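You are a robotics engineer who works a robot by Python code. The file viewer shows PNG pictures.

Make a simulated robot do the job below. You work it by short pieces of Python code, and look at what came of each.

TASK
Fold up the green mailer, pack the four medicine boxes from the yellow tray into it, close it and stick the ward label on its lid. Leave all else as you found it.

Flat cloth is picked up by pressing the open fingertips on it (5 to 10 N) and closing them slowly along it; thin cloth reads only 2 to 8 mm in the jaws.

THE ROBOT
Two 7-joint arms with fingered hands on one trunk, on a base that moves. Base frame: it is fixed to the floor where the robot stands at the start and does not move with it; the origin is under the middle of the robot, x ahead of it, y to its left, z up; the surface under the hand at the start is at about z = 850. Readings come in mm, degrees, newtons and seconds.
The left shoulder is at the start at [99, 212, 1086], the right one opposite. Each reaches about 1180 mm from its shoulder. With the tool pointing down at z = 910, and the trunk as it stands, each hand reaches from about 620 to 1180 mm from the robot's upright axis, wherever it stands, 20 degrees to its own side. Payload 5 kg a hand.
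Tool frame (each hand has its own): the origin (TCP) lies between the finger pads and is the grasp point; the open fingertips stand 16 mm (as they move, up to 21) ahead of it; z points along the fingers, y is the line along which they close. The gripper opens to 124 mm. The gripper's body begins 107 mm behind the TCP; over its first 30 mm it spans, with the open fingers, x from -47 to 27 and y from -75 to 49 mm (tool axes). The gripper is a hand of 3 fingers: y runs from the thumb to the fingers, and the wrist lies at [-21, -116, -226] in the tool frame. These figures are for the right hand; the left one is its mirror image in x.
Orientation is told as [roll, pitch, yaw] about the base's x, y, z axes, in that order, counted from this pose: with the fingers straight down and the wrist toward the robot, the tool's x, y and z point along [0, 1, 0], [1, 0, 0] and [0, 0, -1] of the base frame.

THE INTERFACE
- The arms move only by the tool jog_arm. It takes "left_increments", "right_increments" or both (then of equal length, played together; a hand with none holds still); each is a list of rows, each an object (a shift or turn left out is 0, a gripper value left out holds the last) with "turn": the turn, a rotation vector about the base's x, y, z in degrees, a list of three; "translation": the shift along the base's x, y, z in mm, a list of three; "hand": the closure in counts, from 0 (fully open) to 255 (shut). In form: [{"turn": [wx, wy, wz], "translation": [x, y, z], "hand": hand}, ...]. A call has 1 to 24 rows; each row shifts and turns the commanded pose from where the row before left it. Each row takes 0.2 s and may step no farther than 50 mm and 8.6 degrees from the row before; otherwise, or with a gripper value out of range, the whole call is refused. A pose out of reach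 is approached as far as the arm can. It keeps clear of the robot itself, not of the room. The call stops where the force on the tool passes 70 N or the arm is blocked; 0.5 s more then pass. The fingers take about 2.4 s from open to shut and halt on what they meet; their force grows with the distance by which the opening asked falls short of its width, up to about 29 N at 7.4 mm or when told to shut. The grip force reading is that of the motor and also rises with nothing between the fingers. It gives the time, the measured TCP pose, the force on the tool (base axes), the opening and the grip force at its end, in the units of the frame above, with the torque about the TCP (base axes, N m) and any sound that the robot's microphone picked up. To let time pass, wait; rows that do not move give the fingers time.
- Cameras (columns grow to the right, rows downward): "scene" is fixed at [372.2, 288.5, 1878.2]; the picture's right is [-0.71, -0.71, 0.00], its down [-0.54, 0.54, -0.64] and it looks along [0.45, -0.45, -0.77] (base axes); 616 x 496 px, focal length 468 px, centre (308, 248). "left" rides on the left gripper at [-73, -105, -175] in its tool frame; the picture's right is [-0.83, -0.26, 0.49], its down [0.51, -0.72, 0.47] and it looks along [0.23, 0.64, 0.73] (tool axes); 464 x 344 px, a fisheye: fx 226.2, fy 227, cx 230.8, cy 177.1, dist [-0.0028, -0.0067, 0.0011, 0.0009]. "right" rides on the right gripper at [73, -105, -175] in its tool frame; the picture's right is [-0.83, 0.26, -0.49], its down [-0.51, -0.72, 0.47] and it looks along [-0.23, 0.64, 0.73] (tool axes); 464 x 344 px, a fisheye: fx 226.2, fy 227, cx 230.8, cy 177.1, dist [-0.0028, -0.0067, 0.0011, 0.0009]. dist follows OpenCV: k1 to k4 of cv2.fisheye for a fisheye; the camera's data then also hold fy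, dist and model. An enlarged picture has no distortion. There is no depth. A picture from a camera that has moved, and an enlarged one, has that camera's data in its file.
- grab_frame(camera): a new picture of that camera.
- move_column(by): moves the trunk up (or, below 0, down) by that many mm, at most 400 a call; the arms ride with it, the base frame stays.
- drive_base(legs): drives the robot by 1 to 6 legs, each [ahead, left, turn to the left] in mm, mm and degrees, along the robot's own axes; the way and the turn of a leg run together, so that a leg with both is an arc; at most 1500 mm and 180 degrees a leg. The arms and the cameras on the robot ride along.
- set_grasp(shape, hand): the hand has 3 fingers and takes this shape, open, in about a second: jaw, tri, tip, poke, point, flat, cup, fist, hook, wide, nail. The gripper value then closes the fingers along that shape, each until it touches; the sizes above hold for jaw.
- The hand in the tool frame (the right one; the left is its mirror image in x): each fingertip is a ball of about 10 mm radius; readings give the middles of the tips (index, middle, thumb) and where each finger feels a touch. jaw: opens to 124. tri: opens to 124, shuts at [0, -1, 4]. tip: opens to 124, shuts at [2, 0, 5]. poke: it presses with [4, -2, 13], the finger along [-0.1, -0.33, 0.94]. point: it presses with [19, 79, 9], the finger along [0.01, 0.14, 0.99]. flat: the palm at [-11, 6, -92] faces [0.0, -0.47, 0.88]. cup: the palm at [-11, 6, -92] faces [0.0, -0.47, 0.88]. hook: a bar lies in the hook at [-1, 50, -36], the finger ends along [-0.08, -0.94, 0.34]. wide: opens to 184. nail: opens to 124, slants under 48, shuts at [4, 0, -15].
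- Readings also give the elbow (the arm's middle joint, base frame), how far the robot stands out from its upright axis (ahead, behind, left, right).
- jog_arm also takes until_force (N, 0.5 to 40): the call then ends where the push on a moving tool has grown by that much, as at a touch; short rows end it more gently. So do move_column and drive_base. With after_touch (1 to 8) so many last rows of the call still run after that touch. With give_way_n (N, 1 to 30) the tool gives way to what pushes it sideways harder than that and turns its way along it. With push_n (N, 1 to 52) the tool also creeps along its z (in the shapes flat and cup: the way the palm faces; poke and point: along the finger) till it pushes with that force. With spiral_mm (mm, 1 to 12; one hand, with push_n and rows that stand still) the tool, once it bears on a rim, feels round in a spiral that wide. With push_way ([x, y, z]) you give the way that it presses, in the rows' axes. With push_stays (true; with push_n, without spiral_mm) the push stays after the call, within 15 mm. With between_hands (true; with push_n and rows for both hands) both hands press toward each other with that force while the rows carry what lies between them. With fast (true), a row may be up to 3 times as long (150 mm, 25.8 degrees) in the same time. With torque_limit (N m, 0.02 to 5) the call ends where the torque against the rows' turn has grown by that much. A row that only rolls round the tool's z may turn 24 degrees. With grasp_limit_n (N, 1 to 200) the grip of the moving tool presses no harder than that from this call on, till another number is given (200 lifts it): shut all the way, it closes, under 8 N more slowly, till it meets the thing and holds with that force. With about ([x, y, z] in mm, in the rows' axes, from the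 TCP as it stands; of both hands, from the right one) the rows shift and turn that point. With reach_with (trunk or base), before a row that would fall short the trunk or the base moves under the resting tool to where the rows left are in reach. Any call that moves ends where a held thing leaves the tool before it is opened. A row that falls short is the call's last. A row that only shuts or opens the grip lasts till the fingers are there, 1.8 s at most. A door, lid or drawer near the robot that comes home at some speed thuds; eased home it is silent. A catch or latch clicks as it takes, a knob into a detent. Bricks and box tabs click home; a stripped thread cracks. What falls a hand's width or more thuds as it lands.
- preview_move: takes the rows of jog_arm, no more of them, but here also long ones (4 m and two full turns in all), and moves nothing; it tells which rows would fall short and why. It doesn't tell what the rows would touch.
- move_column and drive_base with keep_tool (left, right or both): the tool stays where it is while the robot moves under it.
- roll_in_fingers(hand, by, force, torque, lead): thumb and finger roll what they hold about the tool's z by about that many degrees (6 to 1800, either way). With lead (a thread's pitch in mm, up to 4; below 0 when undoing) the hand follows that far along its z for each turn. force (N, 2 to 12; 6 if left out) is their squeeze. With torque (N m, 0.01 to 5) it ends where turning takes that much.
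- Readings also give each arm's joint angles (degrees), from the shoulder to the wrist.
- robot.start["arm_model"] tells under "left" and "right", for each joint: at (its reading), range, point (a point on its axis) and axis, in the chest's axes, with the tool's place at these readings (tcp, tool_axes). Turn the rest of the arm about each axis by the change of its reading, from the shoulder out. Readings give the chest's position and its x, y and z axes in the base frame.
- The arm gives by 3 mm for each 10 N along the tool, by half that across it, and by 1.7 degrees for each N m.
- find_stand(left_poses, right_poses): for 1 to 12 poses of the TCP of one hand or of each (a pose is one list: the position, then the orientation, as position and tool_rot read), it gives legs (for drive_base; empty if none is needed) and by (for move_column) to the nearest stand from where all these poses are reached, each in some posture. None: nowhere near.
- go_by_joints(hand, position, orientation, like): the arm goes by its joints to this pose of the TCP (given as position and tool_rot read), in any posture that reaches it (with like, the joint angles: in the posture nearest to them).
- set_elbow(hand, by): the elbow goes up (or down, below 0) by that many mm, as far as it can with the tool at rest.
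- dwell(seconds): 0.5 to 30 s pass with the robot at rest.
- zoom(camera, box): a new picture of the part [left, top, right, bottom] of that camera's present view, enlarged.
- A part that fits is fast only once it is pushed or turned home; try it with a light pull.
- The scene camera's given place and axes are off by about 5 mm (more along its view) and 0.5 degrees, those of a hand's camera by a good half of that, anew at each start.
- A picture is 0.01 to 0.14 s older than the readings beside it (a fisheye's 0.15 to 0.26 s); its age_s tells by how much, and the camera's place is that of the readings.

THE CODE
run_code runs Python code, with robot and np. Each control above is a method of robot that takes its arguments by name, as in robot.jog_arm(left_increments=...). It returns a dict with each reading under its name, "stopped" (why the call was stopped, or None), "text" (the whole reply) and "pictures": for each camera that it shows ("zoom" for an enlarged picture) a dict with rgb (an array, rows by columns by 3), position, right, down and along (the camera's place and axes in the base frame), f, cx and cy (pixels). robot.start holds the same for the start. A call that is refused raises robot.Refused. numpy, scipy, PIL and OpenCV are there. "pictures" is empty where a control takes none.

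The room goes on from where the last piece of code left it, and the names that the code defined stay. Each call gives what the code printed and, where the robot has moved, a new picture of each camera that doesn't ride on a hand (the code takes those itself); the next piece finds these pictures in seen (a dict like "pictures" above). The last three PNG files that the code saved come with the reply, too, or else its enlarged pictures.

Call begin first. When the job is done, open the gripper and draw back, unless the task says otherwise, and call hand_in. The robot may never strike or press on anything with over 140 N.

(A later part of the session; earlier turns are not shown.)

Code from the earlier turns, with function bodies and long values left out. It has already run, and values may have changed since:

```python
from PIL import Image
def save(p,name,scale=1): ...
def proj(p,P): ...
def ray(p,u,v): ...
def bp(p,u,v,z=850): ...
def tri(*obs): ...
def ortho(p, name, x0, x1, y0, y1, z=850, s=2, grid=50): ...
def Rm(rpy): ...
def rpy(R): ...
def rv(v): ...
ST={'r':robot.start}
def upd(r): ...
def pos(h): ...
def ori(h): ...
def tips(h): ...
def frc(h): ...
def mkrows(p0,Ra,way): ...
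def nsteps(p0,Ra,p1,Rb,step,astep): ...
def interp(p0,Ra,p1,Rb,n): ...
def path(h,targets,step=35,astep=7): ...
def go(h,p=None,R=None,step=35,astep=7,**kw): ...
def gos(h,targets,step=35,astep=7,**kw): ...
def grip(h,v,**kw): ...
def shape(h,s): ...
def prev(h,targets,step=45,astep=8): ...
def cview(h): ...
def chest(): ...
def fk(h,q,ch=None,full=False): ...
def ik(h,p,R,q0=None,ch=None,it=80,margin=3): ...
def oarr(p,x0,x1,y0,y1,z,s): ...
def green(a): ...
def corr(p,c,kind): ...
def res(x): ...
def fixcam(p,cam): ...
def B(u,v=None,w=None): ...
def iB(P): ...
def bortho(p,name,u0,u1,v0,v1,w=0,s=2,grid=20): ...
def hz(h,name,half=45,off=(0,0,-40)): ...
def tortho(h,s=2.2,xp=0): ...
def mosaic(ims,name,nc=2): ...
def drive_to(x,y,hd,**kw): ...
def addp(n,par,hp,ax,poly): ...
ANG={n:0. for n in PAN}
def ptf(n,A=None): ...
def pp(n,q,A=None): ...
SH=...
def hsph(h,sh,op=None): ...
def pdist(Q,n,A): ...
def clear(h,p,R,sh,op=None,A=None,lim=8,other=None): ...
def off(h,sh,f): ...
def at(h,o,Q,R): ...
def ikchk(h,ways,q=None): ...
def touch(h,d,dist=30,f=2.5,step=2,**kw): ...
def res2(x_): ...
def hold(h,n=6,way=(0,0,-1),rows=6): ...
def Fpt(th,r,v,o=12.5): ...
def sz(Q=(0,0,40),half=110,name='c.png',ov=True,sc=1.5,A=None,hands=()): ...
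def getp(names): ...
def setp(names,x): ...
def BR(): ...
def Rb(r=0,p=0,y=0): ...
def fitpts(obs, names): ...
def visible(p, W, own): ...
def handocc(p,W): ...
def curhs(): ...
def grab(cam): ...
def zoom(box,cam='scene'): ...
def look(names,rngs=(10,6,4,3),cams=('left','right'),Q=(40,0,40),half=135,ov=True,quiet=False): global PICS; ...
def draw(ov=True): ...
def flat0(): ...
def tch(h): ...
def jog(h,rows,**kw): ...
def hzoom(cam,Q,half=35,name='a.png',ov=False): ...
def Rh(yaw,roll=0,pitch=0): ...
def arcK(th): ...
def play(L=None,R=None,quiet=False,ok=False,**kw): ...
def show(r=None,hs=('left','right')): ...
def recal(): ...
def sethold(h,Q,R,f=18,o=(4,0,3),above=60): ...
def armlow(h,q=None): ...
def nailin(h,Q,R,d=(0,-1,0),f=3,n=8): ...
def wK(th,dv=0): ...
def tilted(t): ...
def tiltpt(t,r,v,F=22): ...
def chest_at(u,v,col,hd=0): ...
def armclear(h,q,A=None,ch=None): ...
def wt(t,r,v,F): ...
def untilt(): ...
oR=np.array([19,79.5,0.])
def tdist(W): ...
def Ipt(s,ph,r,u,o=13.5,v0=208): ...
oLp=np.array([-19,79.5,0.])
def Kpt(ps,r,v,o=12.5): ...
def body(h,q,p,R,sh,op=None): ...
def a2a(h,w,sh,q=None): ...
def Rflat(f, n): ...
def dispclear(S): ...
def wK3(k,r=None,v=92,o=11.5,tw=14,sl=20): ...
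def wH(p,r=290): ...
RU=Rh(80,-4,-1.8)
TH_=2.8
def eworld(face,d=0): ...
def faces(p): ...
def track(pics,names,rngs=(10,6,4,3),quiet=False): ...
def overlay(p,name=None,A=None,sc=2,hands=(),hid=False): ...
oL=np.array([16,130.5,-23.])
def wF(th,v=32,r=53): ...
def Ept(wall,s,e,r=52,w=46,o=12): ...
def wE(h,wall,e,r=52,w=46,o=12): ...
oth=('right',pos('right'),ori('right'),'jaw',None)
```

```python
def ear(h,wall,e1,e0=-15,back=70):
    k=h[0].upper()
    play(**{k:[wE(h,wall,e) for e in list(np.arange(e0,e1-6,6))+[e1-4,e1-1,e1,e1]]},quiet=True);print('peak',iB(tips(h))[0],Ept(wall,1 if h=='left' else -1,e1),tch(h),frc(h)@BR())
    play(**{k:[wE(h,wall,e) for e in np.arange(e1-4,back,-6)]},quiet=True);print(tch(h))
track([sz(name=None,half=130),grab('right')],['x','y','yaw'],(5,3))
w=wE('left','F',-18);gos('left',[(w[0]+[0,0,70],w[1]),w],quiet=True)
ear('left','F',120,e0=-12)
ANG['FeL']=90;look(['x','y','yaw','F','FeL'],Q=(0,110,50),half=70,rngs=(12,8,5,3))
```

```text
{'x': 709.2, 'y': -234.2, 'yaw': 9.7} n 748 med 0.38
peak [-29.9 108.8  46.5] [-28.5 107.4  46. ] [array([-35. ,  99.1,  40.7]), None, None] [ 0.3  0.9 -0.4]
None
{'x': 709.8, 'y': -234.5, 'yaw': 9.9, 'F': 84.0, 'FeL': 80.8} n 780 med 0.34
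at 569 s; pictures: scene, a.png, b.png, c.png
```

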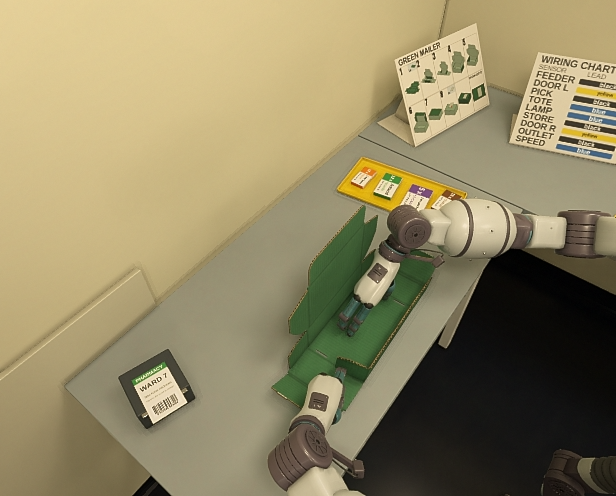

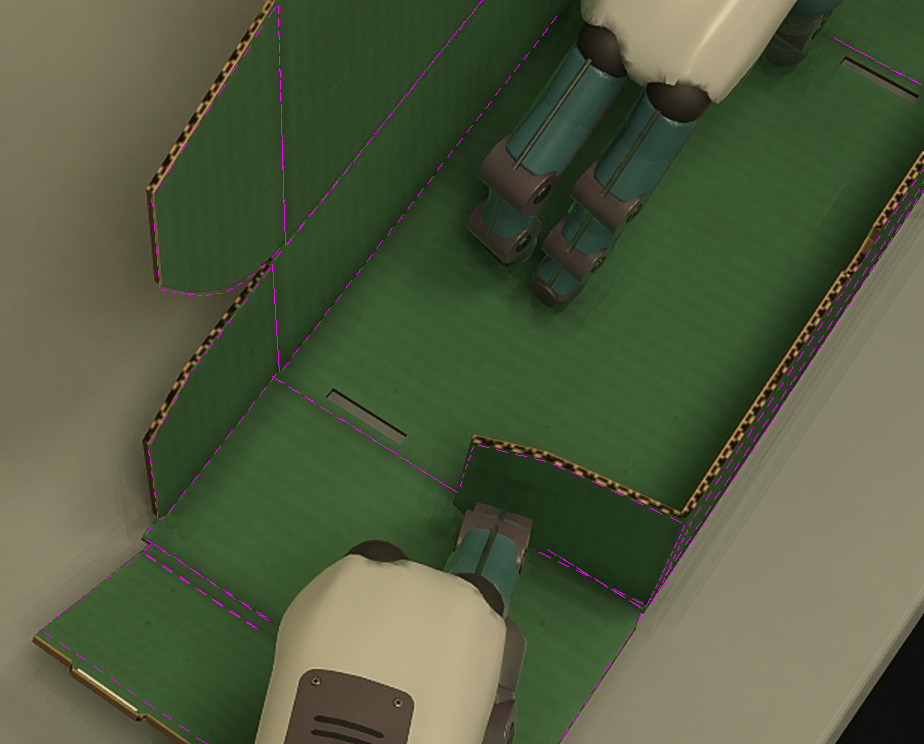

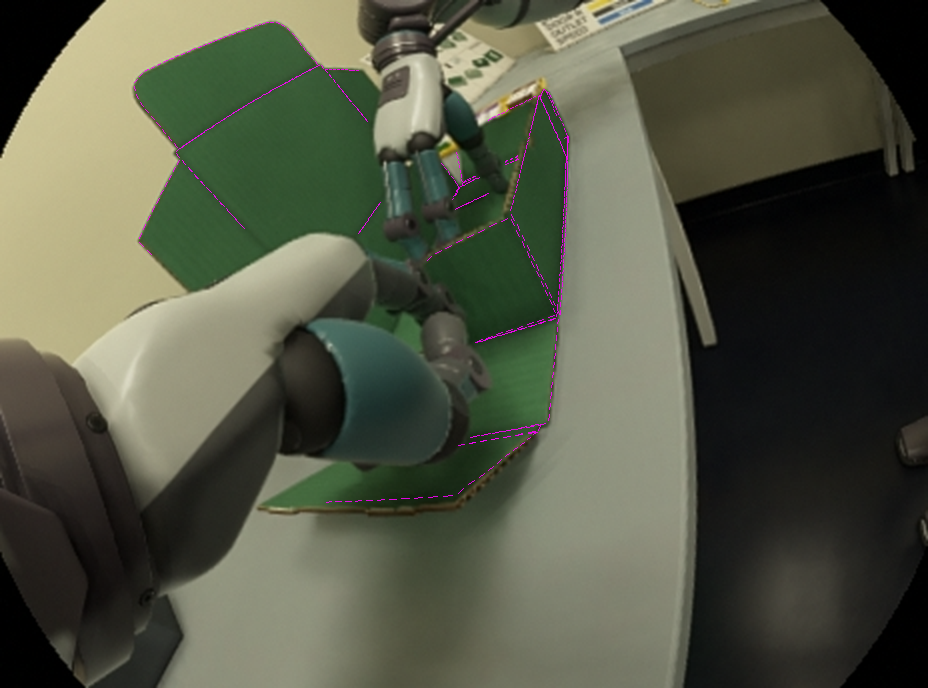

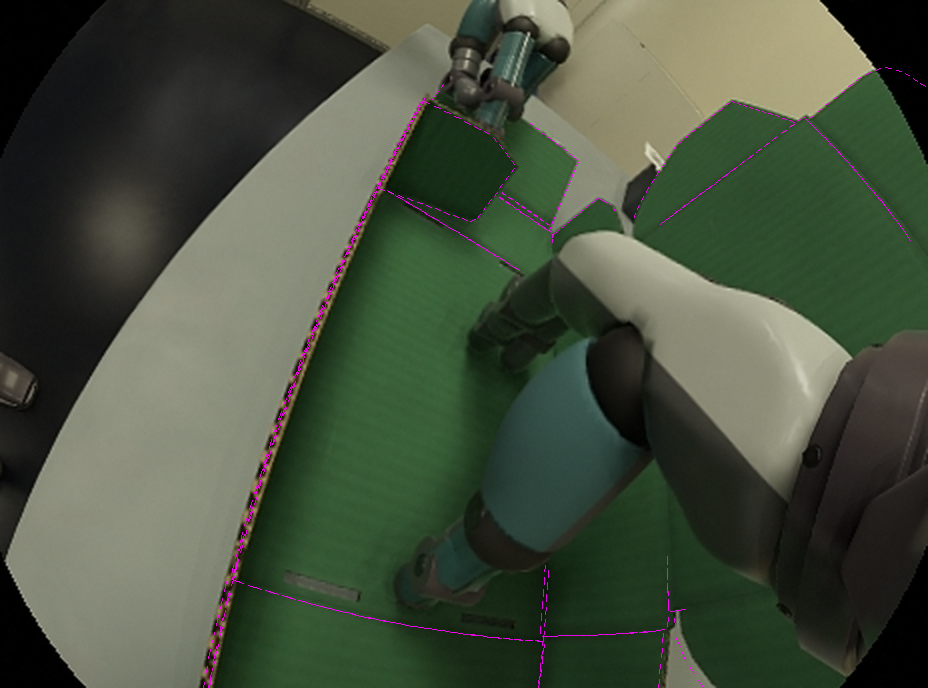

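```python
def ear(h,wall,e1,e0=-15,back=70,w=46,r=52):
    k=h[0].upper()
    play(**{k:[wE(h,wall,e,r,w) for e in list(np.arange(e0,e1-6,6))+[e1-4,e1-1,e1,e1]]},quiet=True);print('peak',iB(tips(h))[0],Ept(wall,1 if h=='left' else -1,e1,r,w),tch(h),frc(h)@BR())
    play(**{k:[wE(h,wall,e,r,w) for e in np.arange(e1-4,back,-6)]},quiet=True);print(tch(h))
for e in(70,100,134): print(clear('left',*wE('left','F',e,52,30),'point',A={'FeL':e},lim=9,other=('right',pos('right'),ori('right'),'jaw',None)))
ear('left','F',133,e0=72,w=30)
ANG['FeL']=90;look(['x','y','yaw','F','FeL','IL'],Q=(0,110,50),half=70,rngs=(12,8,5,3))
```

```text
{'FeL:ix2': 6.2, 'FeL:ix3': 3.4, 'FeL:ixT': 0.6, 'IL:md2': 2.4, 'IL:md3': 2.4}
{'FeL:ix2': 8.5, 'FeL:ix3': 5.4, 'FeL:ixT': 2.2}
{'FeL:ix3': 6.8, 'FeL:ixT': 3.9}
peak [-34.2  97.8  30.7] [-33.3  96.3  30. ] [array([-40.2,  89.1,  24.3]), None, None] [0.7 1.  0.1]
None
{'x': 709.9, 'y': -235.1, 'yaw': 9.8, 'F': 83.0, 'FeL': 89.9, 'IL': 16.2} n 751 med 0.36
at 578 s; pictures: scene, a.png, b.png, c.png
```

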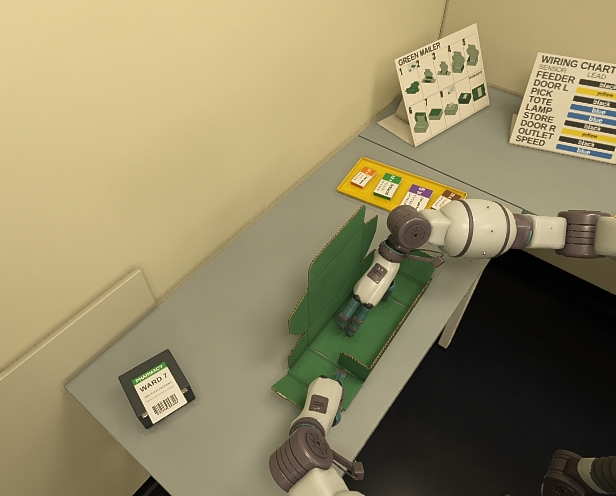

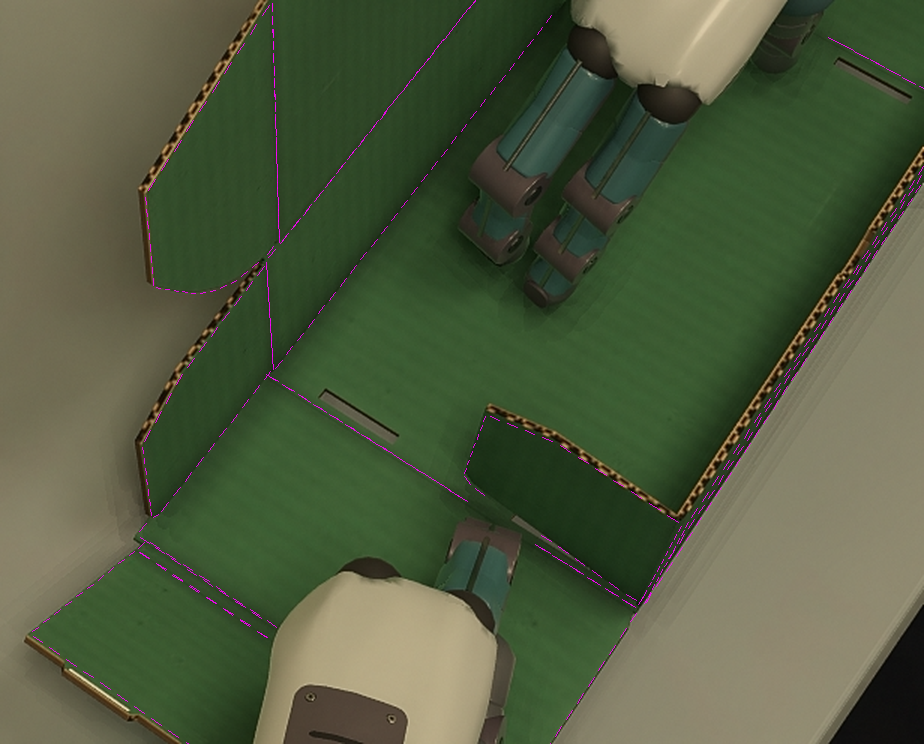

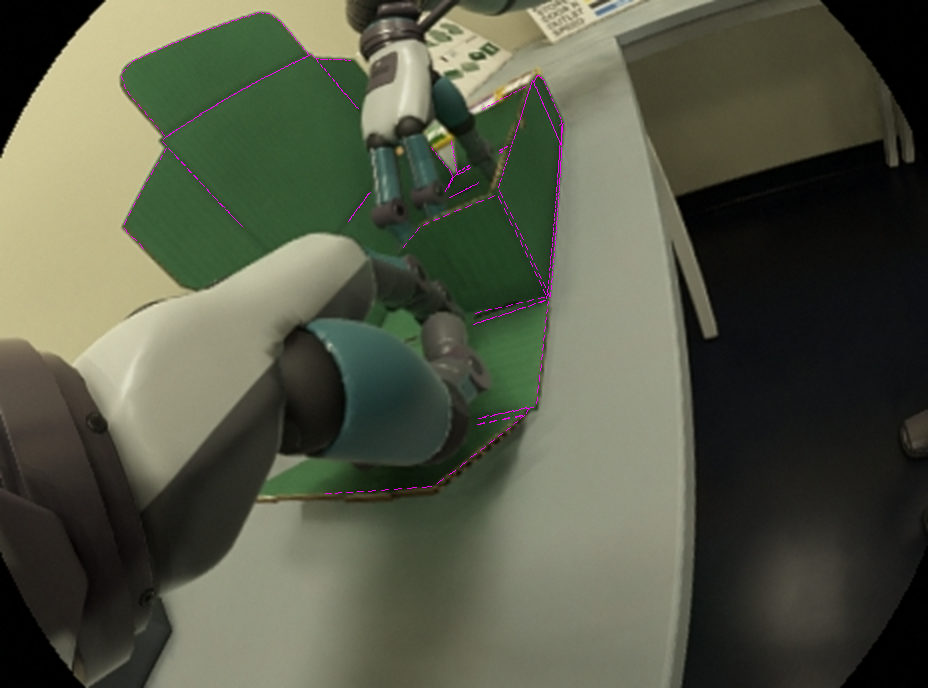

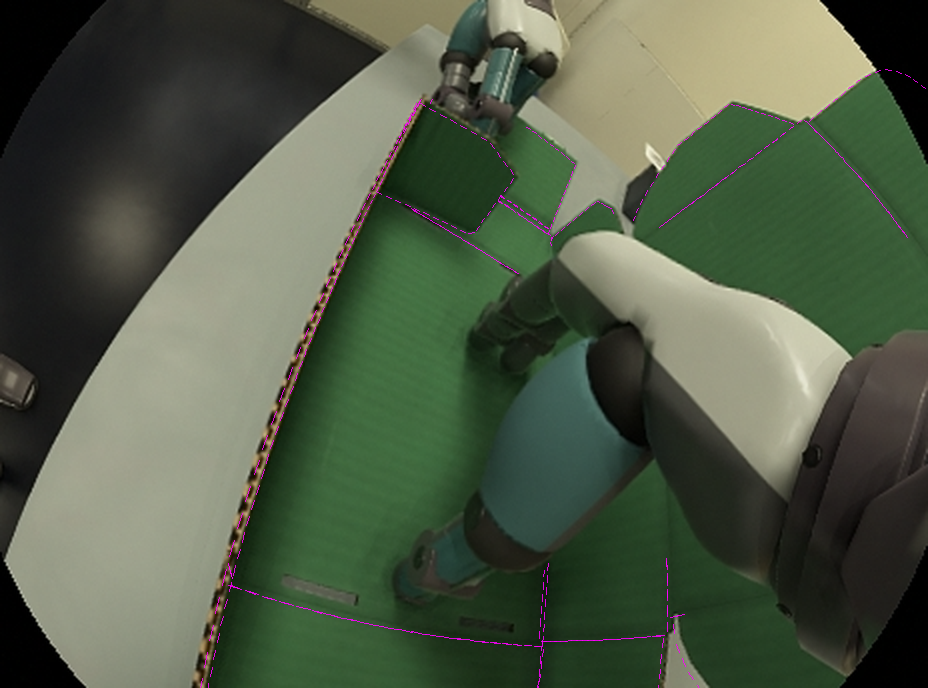

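```python
def chk(h,ways,sh,A=None,lim=3,n=4):
    # sample along straight segments and report contacts
    p,R=pos(h),ori(h);out={}
    o='left' if h=='right' else 'right';so=ST['r'][o+'_shape']
    for w in ways:
        for pi,Ri in interp(p,R,w[0],w[1],max(2,int(np.linalg.norm(w[0]-p)/15))):
            for k,v in clear(h,pi,Ri,sh,A=A,lim=lim,other=(o,pos(o),ori(o),so if so in SH else 'jaw',None)).items(): out[k]=min(out.get(k,99),v)
        p,R=w[0],w[1]
    return out
w0=wE('left','K',-14,52,36);R_=w0[1]
T=[at('left',oLp,(-25,175,120),Rb(0,-15,-65)),at('left',oLp,(20,240,120),R_),at('left',oLp,(106,240,100),R_),at('left',oLp,(106,225,38),R_),w0]
c=chk('left',T,'point');print(c,[dispclear(body('left',ik('left',*w)[0],*w,'point')) for w in T])
for e in(0,40,70,100,134): print(clear('left',*wE('left','K',e,52,36),'point',A={'KeL':e},lim=6,other=('right',pos('right'),ori('right'),'jaw',None)))
assert not c
gos('left',T,quiet=True)
ear('left','K',133,e0=-10,w=36,back=72)
ANG['KeL']=90;look(['x','y','yaw','F','FeL','KeL','K','lid'],Q=(0,110,50),half=70,rngs=(12,8,5,3))
```

```text
{} [242, 142, 74, 48, 57]
{'KeL:ix2': 0.6, 'KeL:ix3': 0.6, 'KeL:ixT': 0.5}
{'KeL:ix2': 4.5, 'KeL:ix3': 2.6, 'KeL:ixT': 0.7, 'IL:md2': 4.0, 'IL:md3': 4.0}
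{'KeL:ix3': 4.0, 'KeL:ixT': 1.2}
{'KeL:ix3': 5.0, 'KeL:ixT': 1.9}
{'KeL:ix3': 5.4, 'KeL:ixT': 2.6}
peak [32.9 97.8 37.3] [33.3 96.3 36. ] [array([42.6, 89.6, 33.5]), None, None] [-0.7  1.2  0.1]
None
{'x': 710.4, 'y': -234.5, 'yaw': 9.9, 'F': 84.4, 'FeL': 91.1, 'KeL': 93.8, 'K': 84.8, 'lid': 1.4} n 749 med 0.36
at 595 s; pictures: scene, a.png, b.png, c.png
```

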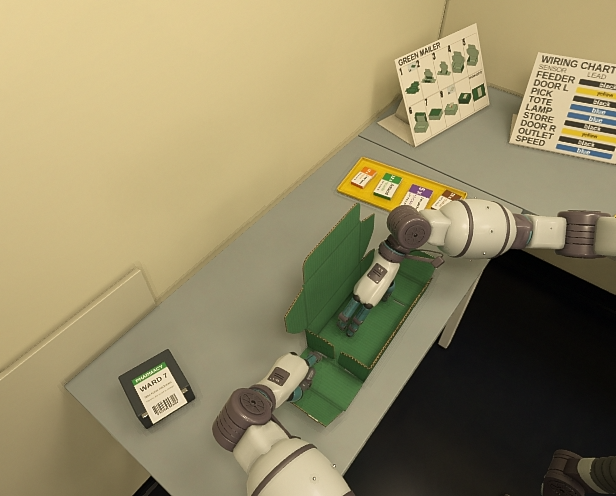

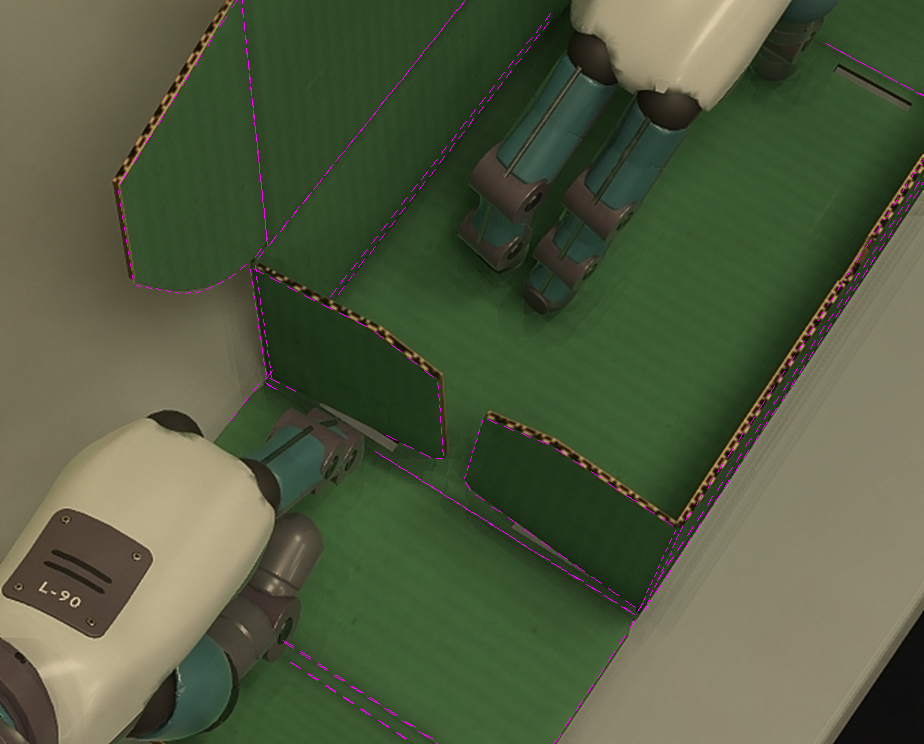

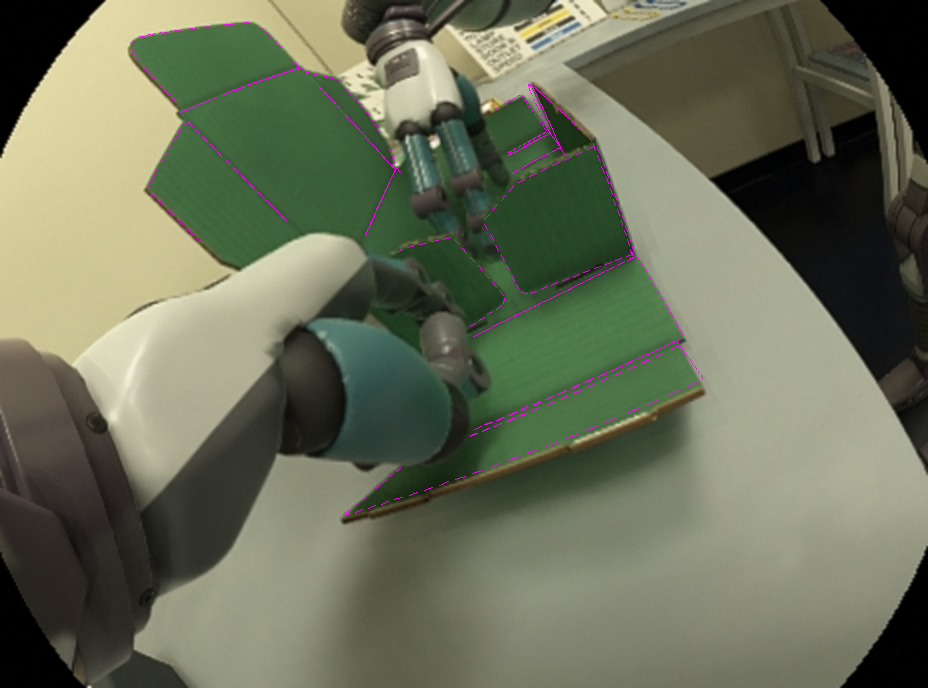

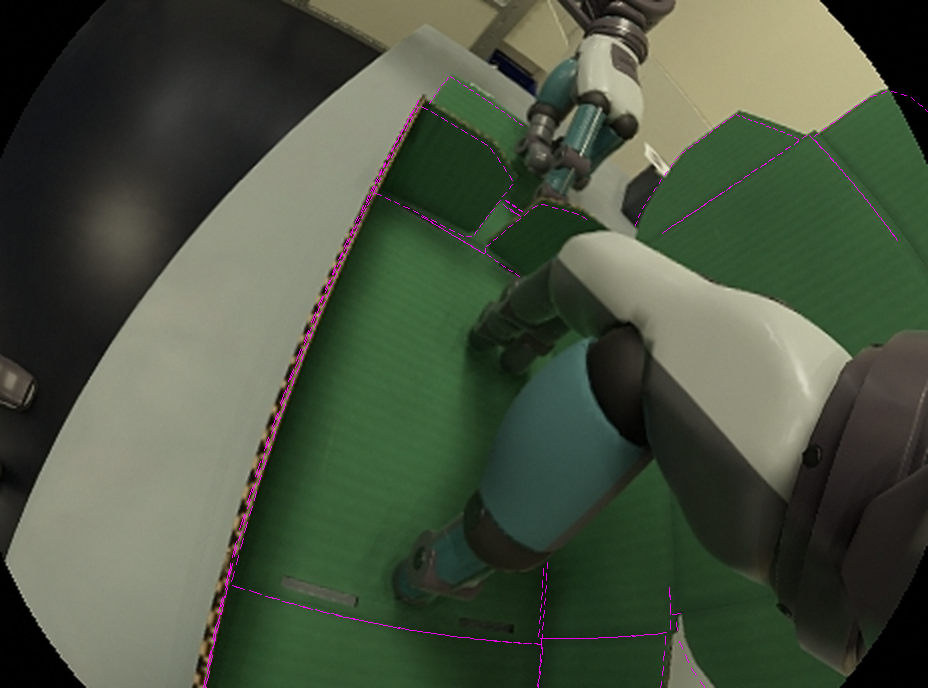

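```python
T=[at('left',oLp,(15,170,110),Rb(0,-15,-80)),at('left',oLp,(0,290,130),Rb(0,-15,-78))]
print(chk('left',T,'point'));gos('left',T,quiet=True)
shape('left','flat')
jog('right',[(0,0,8),(0,0,12)]);r=grip('right',70);print(r['right_fingertips'])
sethold('right',(0,-56),Rh(78,-3,-1.2),f=18,above=30)
def SI(s,S,ph):
    n='L' if s>0 else 'R';return {'S'+n:S,'P'+n:ph*0.52,'I'+n:ph*0.48}
def Ic(s,S,ph,r=42,u=0,o=12): return pp('I'+('L' if s>0 else 'R'),(u,s*(211+r),-TH_-o),SI(s,S,ph))
oL=np.array([16,130.,-23.])
def wA(S,ph,r=42): return at('left',oL,Ic(1,S,ph,r,4,11.5),Rb(0,np.interp(S,[0,30,85],[-24,-22,-8]),-80))
oth=('right',pos('right'),ori('right'),'jaw',90)
for S,ph,r in((0,38,50),(8,52,46),(20,62,42),(50,64,42),(85,64,42)):
    w=wA(S,ph,r);print(S,Ic(1,S,ph,r).round(),clear('left',*w,'flat',A=SI(1,S,ph),lim=6,other=oth),ik('left',*w)[1].round())
print({k:v for k,v in clear('right',pos('right'),ori('right'),'jaw',90,A=SI(1,90,90),lim=25).items() if not k.startswith(('table','base'))})
```

```text
{}
left box [  1.2 366.5 108.4] rot [  0.4 -15.1 -78. ] F [ 0.1  0.3 -0.2] w 0.0 g 0.2 flat J [50, 53, -30, 78, 108, -78, -74]
[[-16.1, 118.1, -28.9], [14.5, 126.7, -18.3], [-52.7, 67.7, -58.2]]
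[  6.1 -35.3  27.7] F [ 0.3 -0.7  0.4] tch None 
right box [  6.7 -34.8  27. ] rot [-4.  -1.9 80.2] F [-0.3 -0.4 -0.2] w 92.8 g 0.0 jaw J [54, 28, -46, 92, 68, -69, -40]
[[8.1, 54.3, 5.0], [-14.4, 54.3, 5.6], [-0.3, -56.5, 5.1]]
[  3.  -56.8  16.9] F [ 0.2  1.  16.1] tch [array([2.5, 2.5, 1.1]), array([25.7, -4.9,  1.3]), array([ -14.2, -117.9,    1. ])] 
0 [  0. 258.  21.] {'table:mdT': 6.0} 0.0
8 [  0. 244.  46.] {} 0.0
20 [  0. 223.  70.] {} 0.0
50 [  0. 172. 109.] {'IL:mdT': 3.2} 0.0
85 [  0. 101. 116.] {'IL:mdT': -0.5} 0.0
{'SR:th3': 17.6, 'SR:thT': 10.1}
at 608 s; pictures: scene
```

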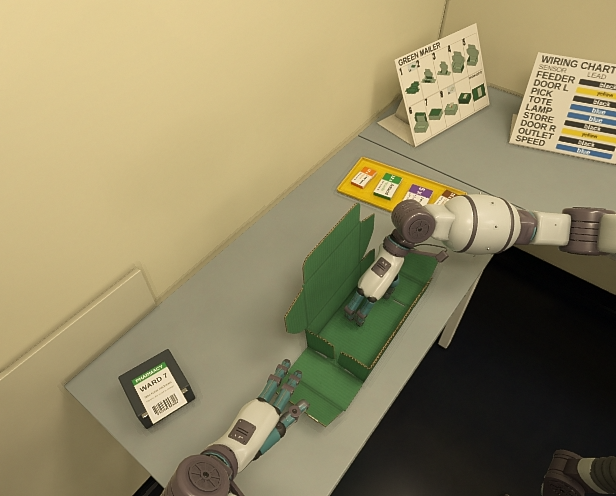

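```python
oL=np.array([15.5,128.,-21.])
w=wA(0,38,50)
T=[(w[0]+BR()@[0,50,40],w[1]),(w[0]+BR()@[0,45,-3],w[1]),(w[0]+BR()@[0,6,-4],w[1])]
print(chk('left',T,'flat'));gos('left',T,step=15,quiet=True)
cfg=[(S,np.interp(S,[0,8,20,50],[38,52,62,64]),np.interp(S,[0,8,20],[50,46,42])) for S in list(np.arange(0,20,2))+list(np.arange(20,56,3))]
play(L=[wA(*c) for c in cfg]);print(tch('left'))
ANG.update(SI(1,53,64));look(['x','y','yaw','SL','IL','F','K'],Q=(0,130,70),half=80,rngs=(15,10,6,3))
```

```text
{}
left box [-33.5 278.   56. ] rot [ -0.4 -16.3 -80.1] F [-1.4  1.6  0.4] w 119.1 g 0.0 flat J [44, 50, -31, 87, 106, -72, -71]
[None, array([ -2.2, 151.1, 117.7]), None]
{'x': 710.3, 'y': -234.0, 'yaw': 9.7, 'SL': 52.1, 'IL': 30.4, 'F': 82.7, 'K': 84.9} n 765 med 0.46
at 617 s; pictures: scene, a.png, b.png, c.png
```

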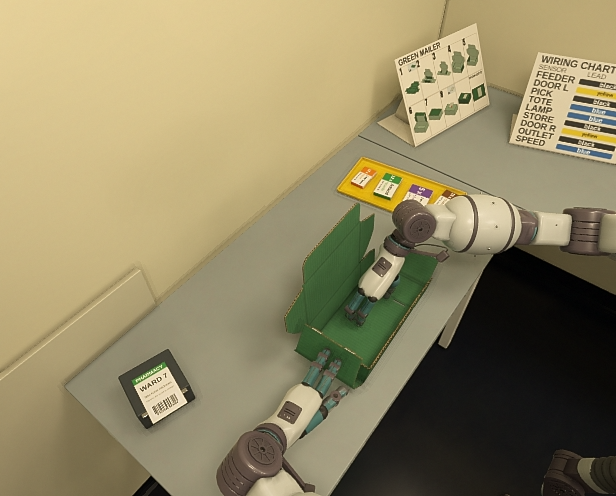

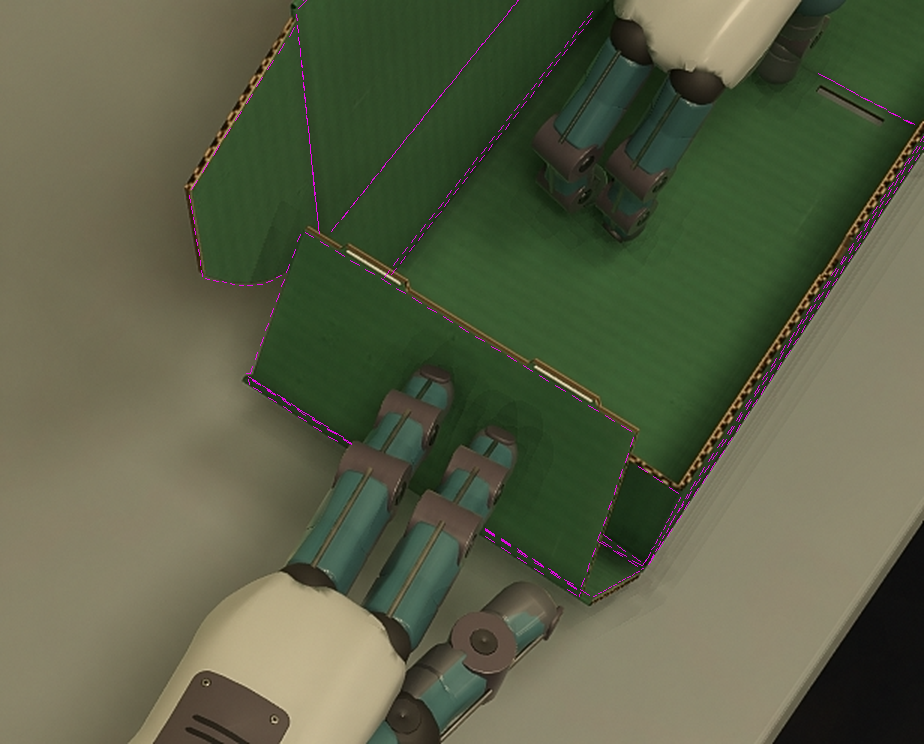

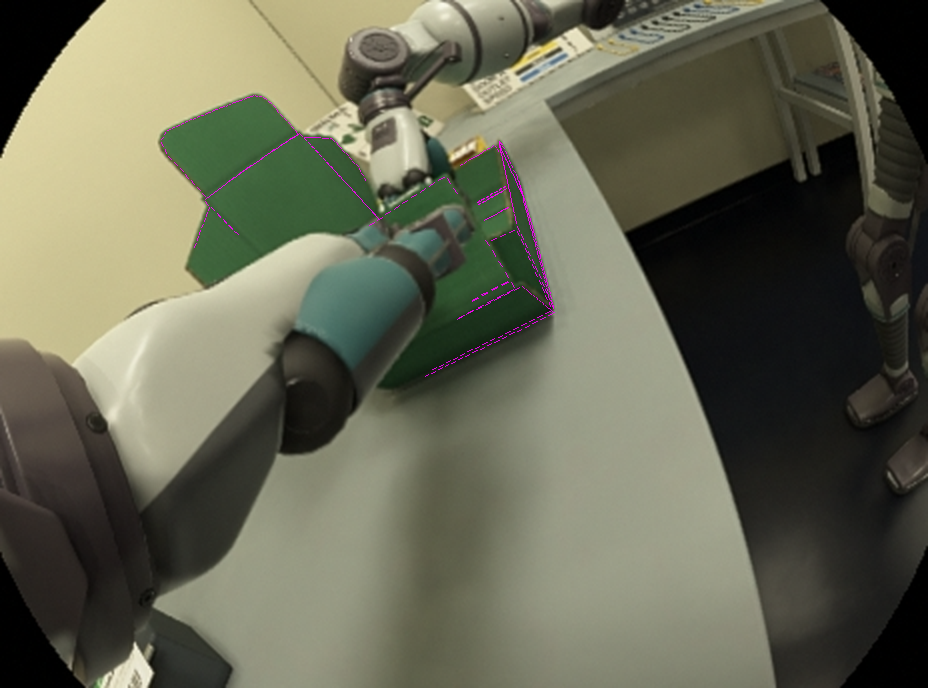

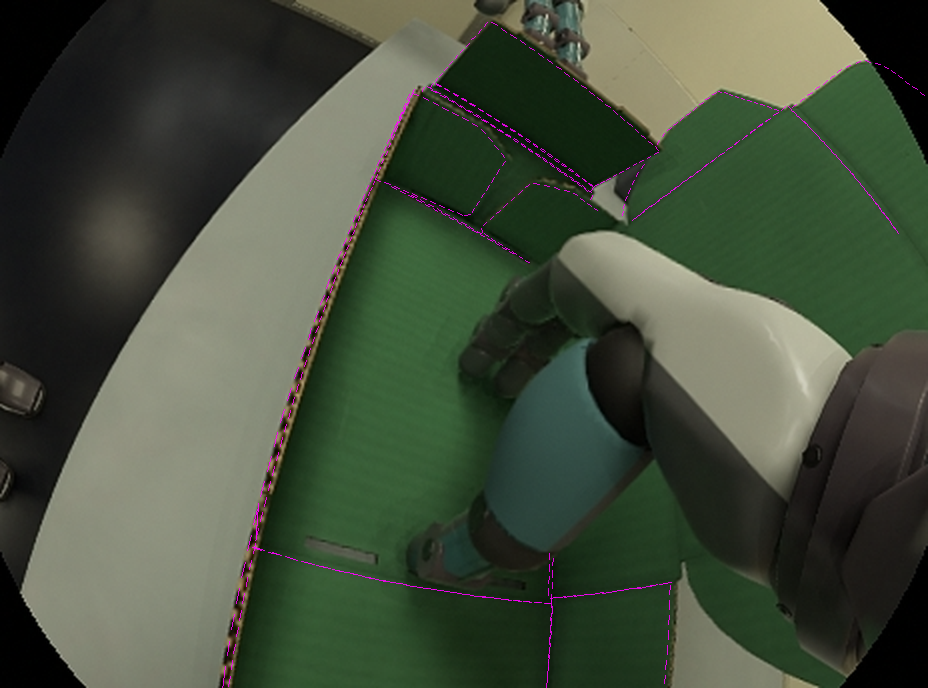

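```python
cfg=[(S,64,42) for S in np.arange(56,87,3)]+[(88,68,42),(89,72,42)]
play(L=[wA(*c) for c in cfg]);print(tch('left'))
ANG.update(SI(1,87,72));look(['x','y','yaw','SL','IL','F','K'],Q=(0,110,70),half=80,rngs=(12,8,5,3));Image.open('a.png').save('d.png');Image.open('c.png').save('e.png')
play(L=[wA(S,np.interp(S,[45,85],[36,66]),42) for S in np.arange(85,38,-4)],quiet=True);print(tch('left'))
ANG.update(SI(1,58,42));look(['x','y','yaw','SL','IL','F','K'],Q=(0,130,70),half=80,rngs=(20,12,8,5,3));Image.open('d.png').save('b.png');Image.open('e.png').save('c.png')
```

```text
left box [-32.9 207.   68.7] rot [ -0.1  -8.2 -80. ] F [-0.5  0.7  1.2] w 119.1 g 0.1 flat J [50, 48, -38, 94, 94, -70, -57]
[None, array([  4.1,  80. , 105.4]), None]
{'x': 709.3, 'y': -233.4, 'yaw': 9.5, 'SL': 92.0, 'IL': 21.9, 'F': 83.1, 'K': 84.6} n 789 med 0.44
None
{'x': 709.2, 'y': -233.7, 'yaw': 9.5, 'SL': 56.6, 'IL': 20.0, 'F': 82.7, 'K': 84.6} n 803 med 0.46
at 624 s; pictures: scene, a.png, b.png, c.png
```

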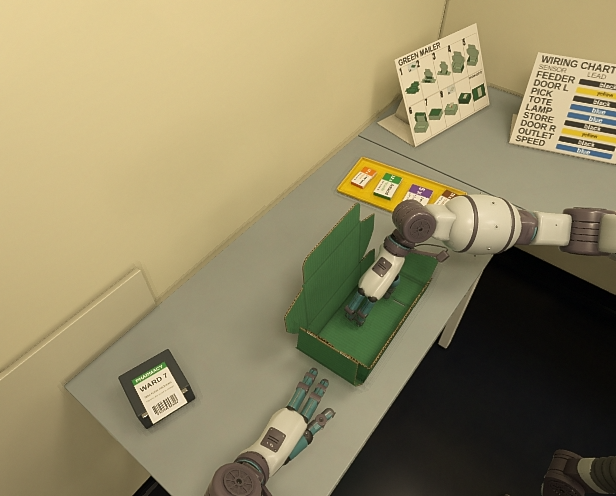

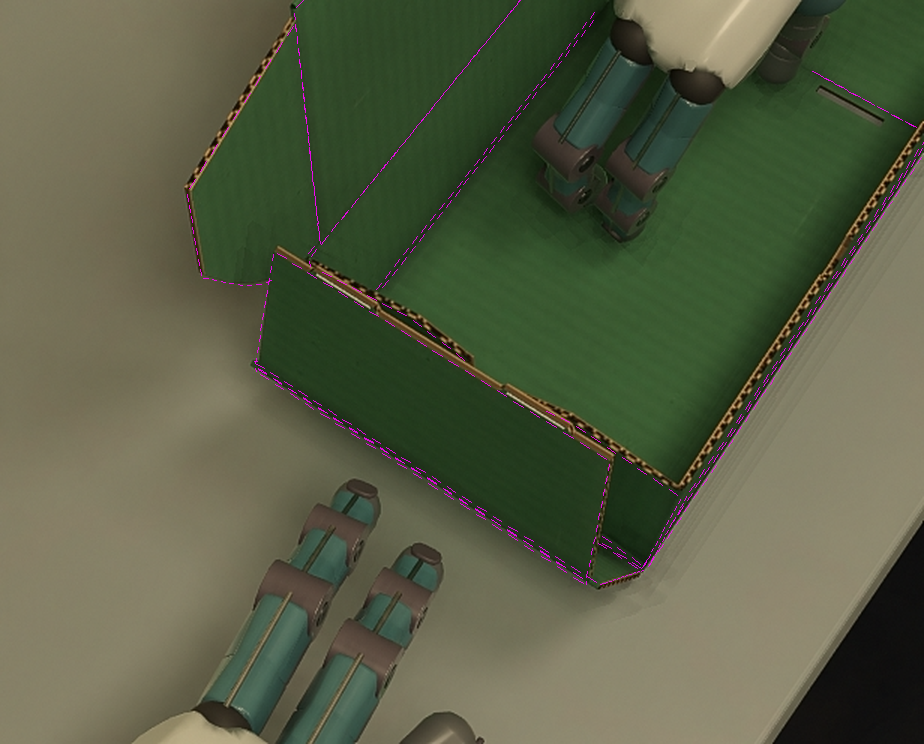

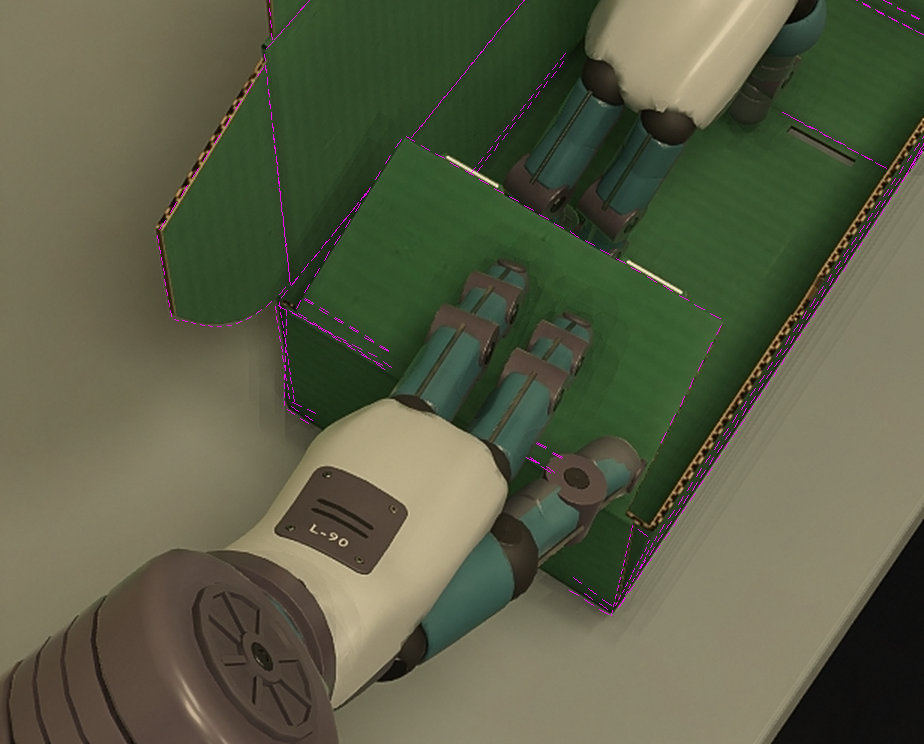

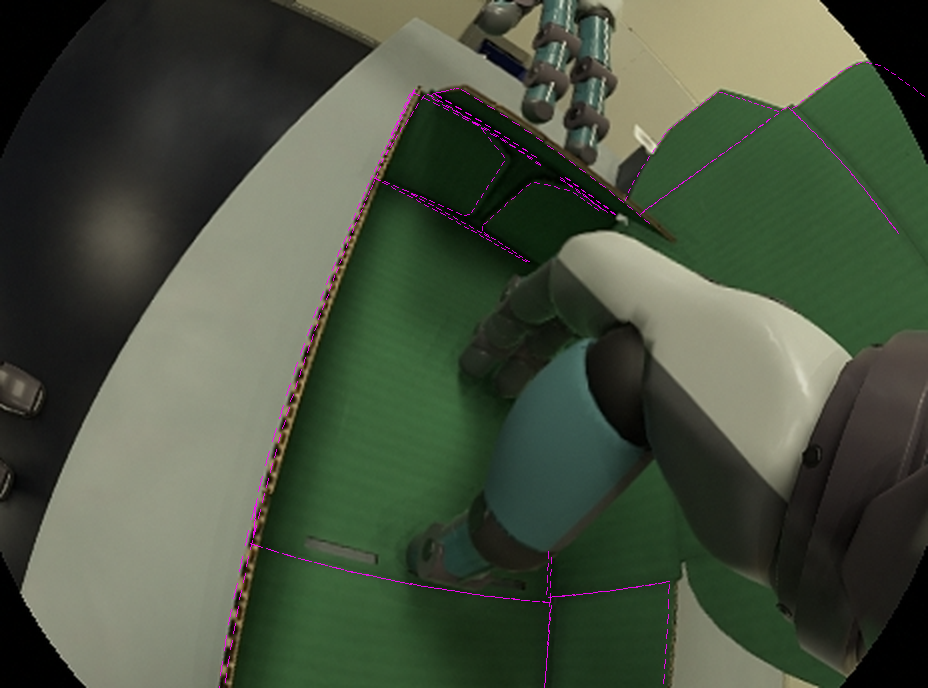

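```python
go('left',*at('left',oL,(0,290,120),Rb(0,-18,-80)),quiet=True)
shape('left','jaw')
def Sc(s,S,r=36,u=0,o=11): return pp('S'+('L' if s>0 else 'R'),(u,s*(126+r),-TH_-o),{'S'+('L' if s>0 else 'R'):S})
def wJ(h,Pt,Pf,extra=0,yawoff=0):
    s=1 if h=='left' else -1;d=np.array(Pf)-Pt;sep=np.linalg.norm(d);pit=-np.degrees(np.arctan2(d[2],-s*d[1]))
    R=Rb(0,pit,-90*s+yawoff);p=B((np.array(Pf)+Pt)/2)-R@np.array([0,-0.5,4.3])
    return (p,R,int(np.clip((144-sep+extra)/0.49,0,255))),sep,pit
def rollcfg(h,S,ph,u=-3,rt=36,rf=46):
    s=1 if h=='left' else -1
    Pf=Ic(s,S,ph,rf,u,9.7);Pt=Sc(s,S,rt,u)
    d=Pf-Pt;pit=np.degrees(np.arctan2(d[2],-s*d[1]))
    if pit>54:
        L=np.linalg.norm(d);Pt=Pf-L*np.array([0,-s*np.cos(np.radians(54)),np.sin(np.radians(54))])
    return wJ(h,Pt,Pf)
oth=('right',pos('right'),ori('right'),'jaw',90);q=None
for S,ph in((52,38),(60,50),(75,60),(88,62),(90,75),(90,100),(90,130),(90,160),(90,178)):
    w,sep,pit=rollcfg('left',S,ph);q,e,_=ik('left',w[0],w[1],q)
    print(S,ph,round(sep),round(pit),w[2],q.round(),round(e),clear('left',w[0],w[1],'jaw',sep-20,A=SI(1,S,ph),lim=5,other=oth),round(tdist(body('left',q,w[0],w[1],'jaw')[:,:3])[-16:].min()))
```

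```text
left box [-36.8 399.5  62.3] rot [  0.  -18.1 -80. ] F [0.5 0.3 0.2] w 117.7 g 0.0 jaw J [44, 54, -27, 75, 113, -80, -84]
[[-8.5, 72.3, 2.7], [16.0, 75.3, 4.4], [-10.7, -63.7, 4.9]]
52 38 98 -54 94 [ 45.  32. -18.  61. 127. -93. -92.] 0 {'IL:ixT': 1.0, 'IL:md2': 3.5, 'IL:md3': 1.8, 'IL:mdT': 0.1} 98
60 50 97 -54 96 [ 43.  28. -13.  65. 122. -92. -89.] 0 {'IL:ixT': 1.0, 'IL:md3': 4.6, 'IL:mdT': 0.2} 106
75 60 95 -54 100 [ 42.  25. -11.  68. 118. -91. -86.] 0 {'IL:ixT': 0.9, 'IL:mdT': 0.4} 107
88 62 95 -54 100 [ 42.  23. -12.  69. 117. -89. -86.] 0 {'IL:ixT': 0.9, 'IL:mdT': 0.6} 102
90 75 91 -50 108 [ 42.  24. -14.  71. 115. -87. -85.] 0 {'SL:thT': 2.8, 'IL:ixT': 0.9, 'IL:mdT': 0.7} 108
90 100 81 -37 127 [ 44.  29. -23.  77. 109. -81. -80.] 0 {'SL:thT': 2.4, 'IL:ixT': 0.9, 'IL:mdT': 0.9} 145
90 130 65 -21 160 [ 50.  35. -36.  82. 101. -75. -72.] 0 {'SL:thT': 1.8, 'IL:ixT': 1.0, 'IL:mdT': 1.1} 183
90 160 45 -5 201 [ 60.  39. -52.  86.  93. -72. -61.] 0 {'SL:thT': 1.1, 'IL:ixT': 1.2, 'IL:mdT': 1.3} 210
90 178 32 6 229 [ 68.  40. -64.  88.  88. -71. -54.] 0 {'FeL:ixT': 4.2, 'KeL:mdT': 1.1, 'SL:th3': 4.4, 'SL:thT': 0.7, 'IL:ixT': 1.3, 'IL:mdT': 1.4} 223
at 626 s; pictures: scene
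```

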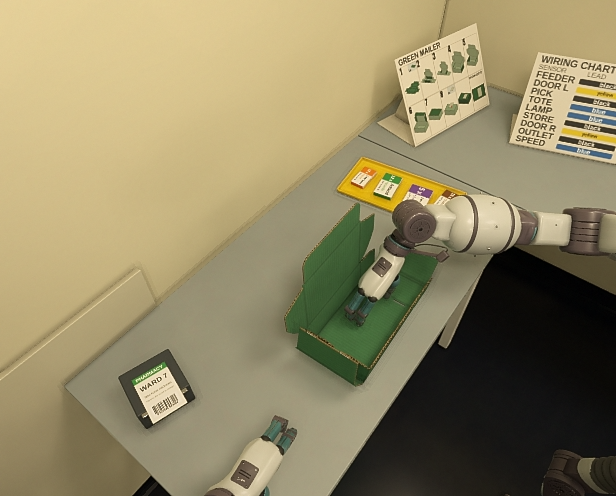

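```python
def Sc(s,S,r=36,u=0,o=10): return pp('S'+('L' if s>0 else 'R'),(u,s*(126+r),-TH_-o),{'S'+('L' if s>0 else 'R'):S})
grip('left',94)
w=rollcfg('left',50,36)[0]
T=[(w[0]+BR()@[0,50,40],w[1]),(w[0]+BR()@[0,15,0],w[1]),(w[0],w[1])]
gos('left',T,step=20,quiet=True)
cf=[(S,np.interp(S,[50,60,75,88],[36,50,60,62])) for S in np.arange(52,89,3)]+[(90,p) for p in np.arange(64,105,4)]
play(L=[rollcfg('left',*c)[0] for c in cf]);print(tch('left'),iB(tips('left')))
ANG.update(SI(1,90,104));look(['x','y','yaw','SL','IL','F','K'],Q=(0,110,70),half=80,rngs=(12,8,5,3))
```

```text
left box [-36.8 399.4  62.3] rot [ -0.1 -18.1 -79.9] F [-0.3 -0.  -0.1] w 78.2 g 0.2 jaw J [44, 54, -27, 75, 113, -80, -84]
left box [ -2.7 107.8  61.4] rot [  0.  -35.8 -90.1] F [0.1 1.2 3.4] w 56.1 g 1.4 jaw J [48, 34, -33, 77, 115, -75, -82]
[array([-11.6,  75.8,  72. ]), None, array([ -2.5, 126.8,  37.5])] [[-10.3  73.7  78.7]
 [ 12.1  73.4  80.7]
 [ -2.3 136.   36.9]]
{'x': 709.5, 'y': -234.8, 'yaw': 9.5, 'SL': 90.1, 'IL': 49.6, 'F': 84.3, 'K': 84.7} n 687 med 0.4
at 636 s; pictures: scene, a.png, b.png, c.png
```

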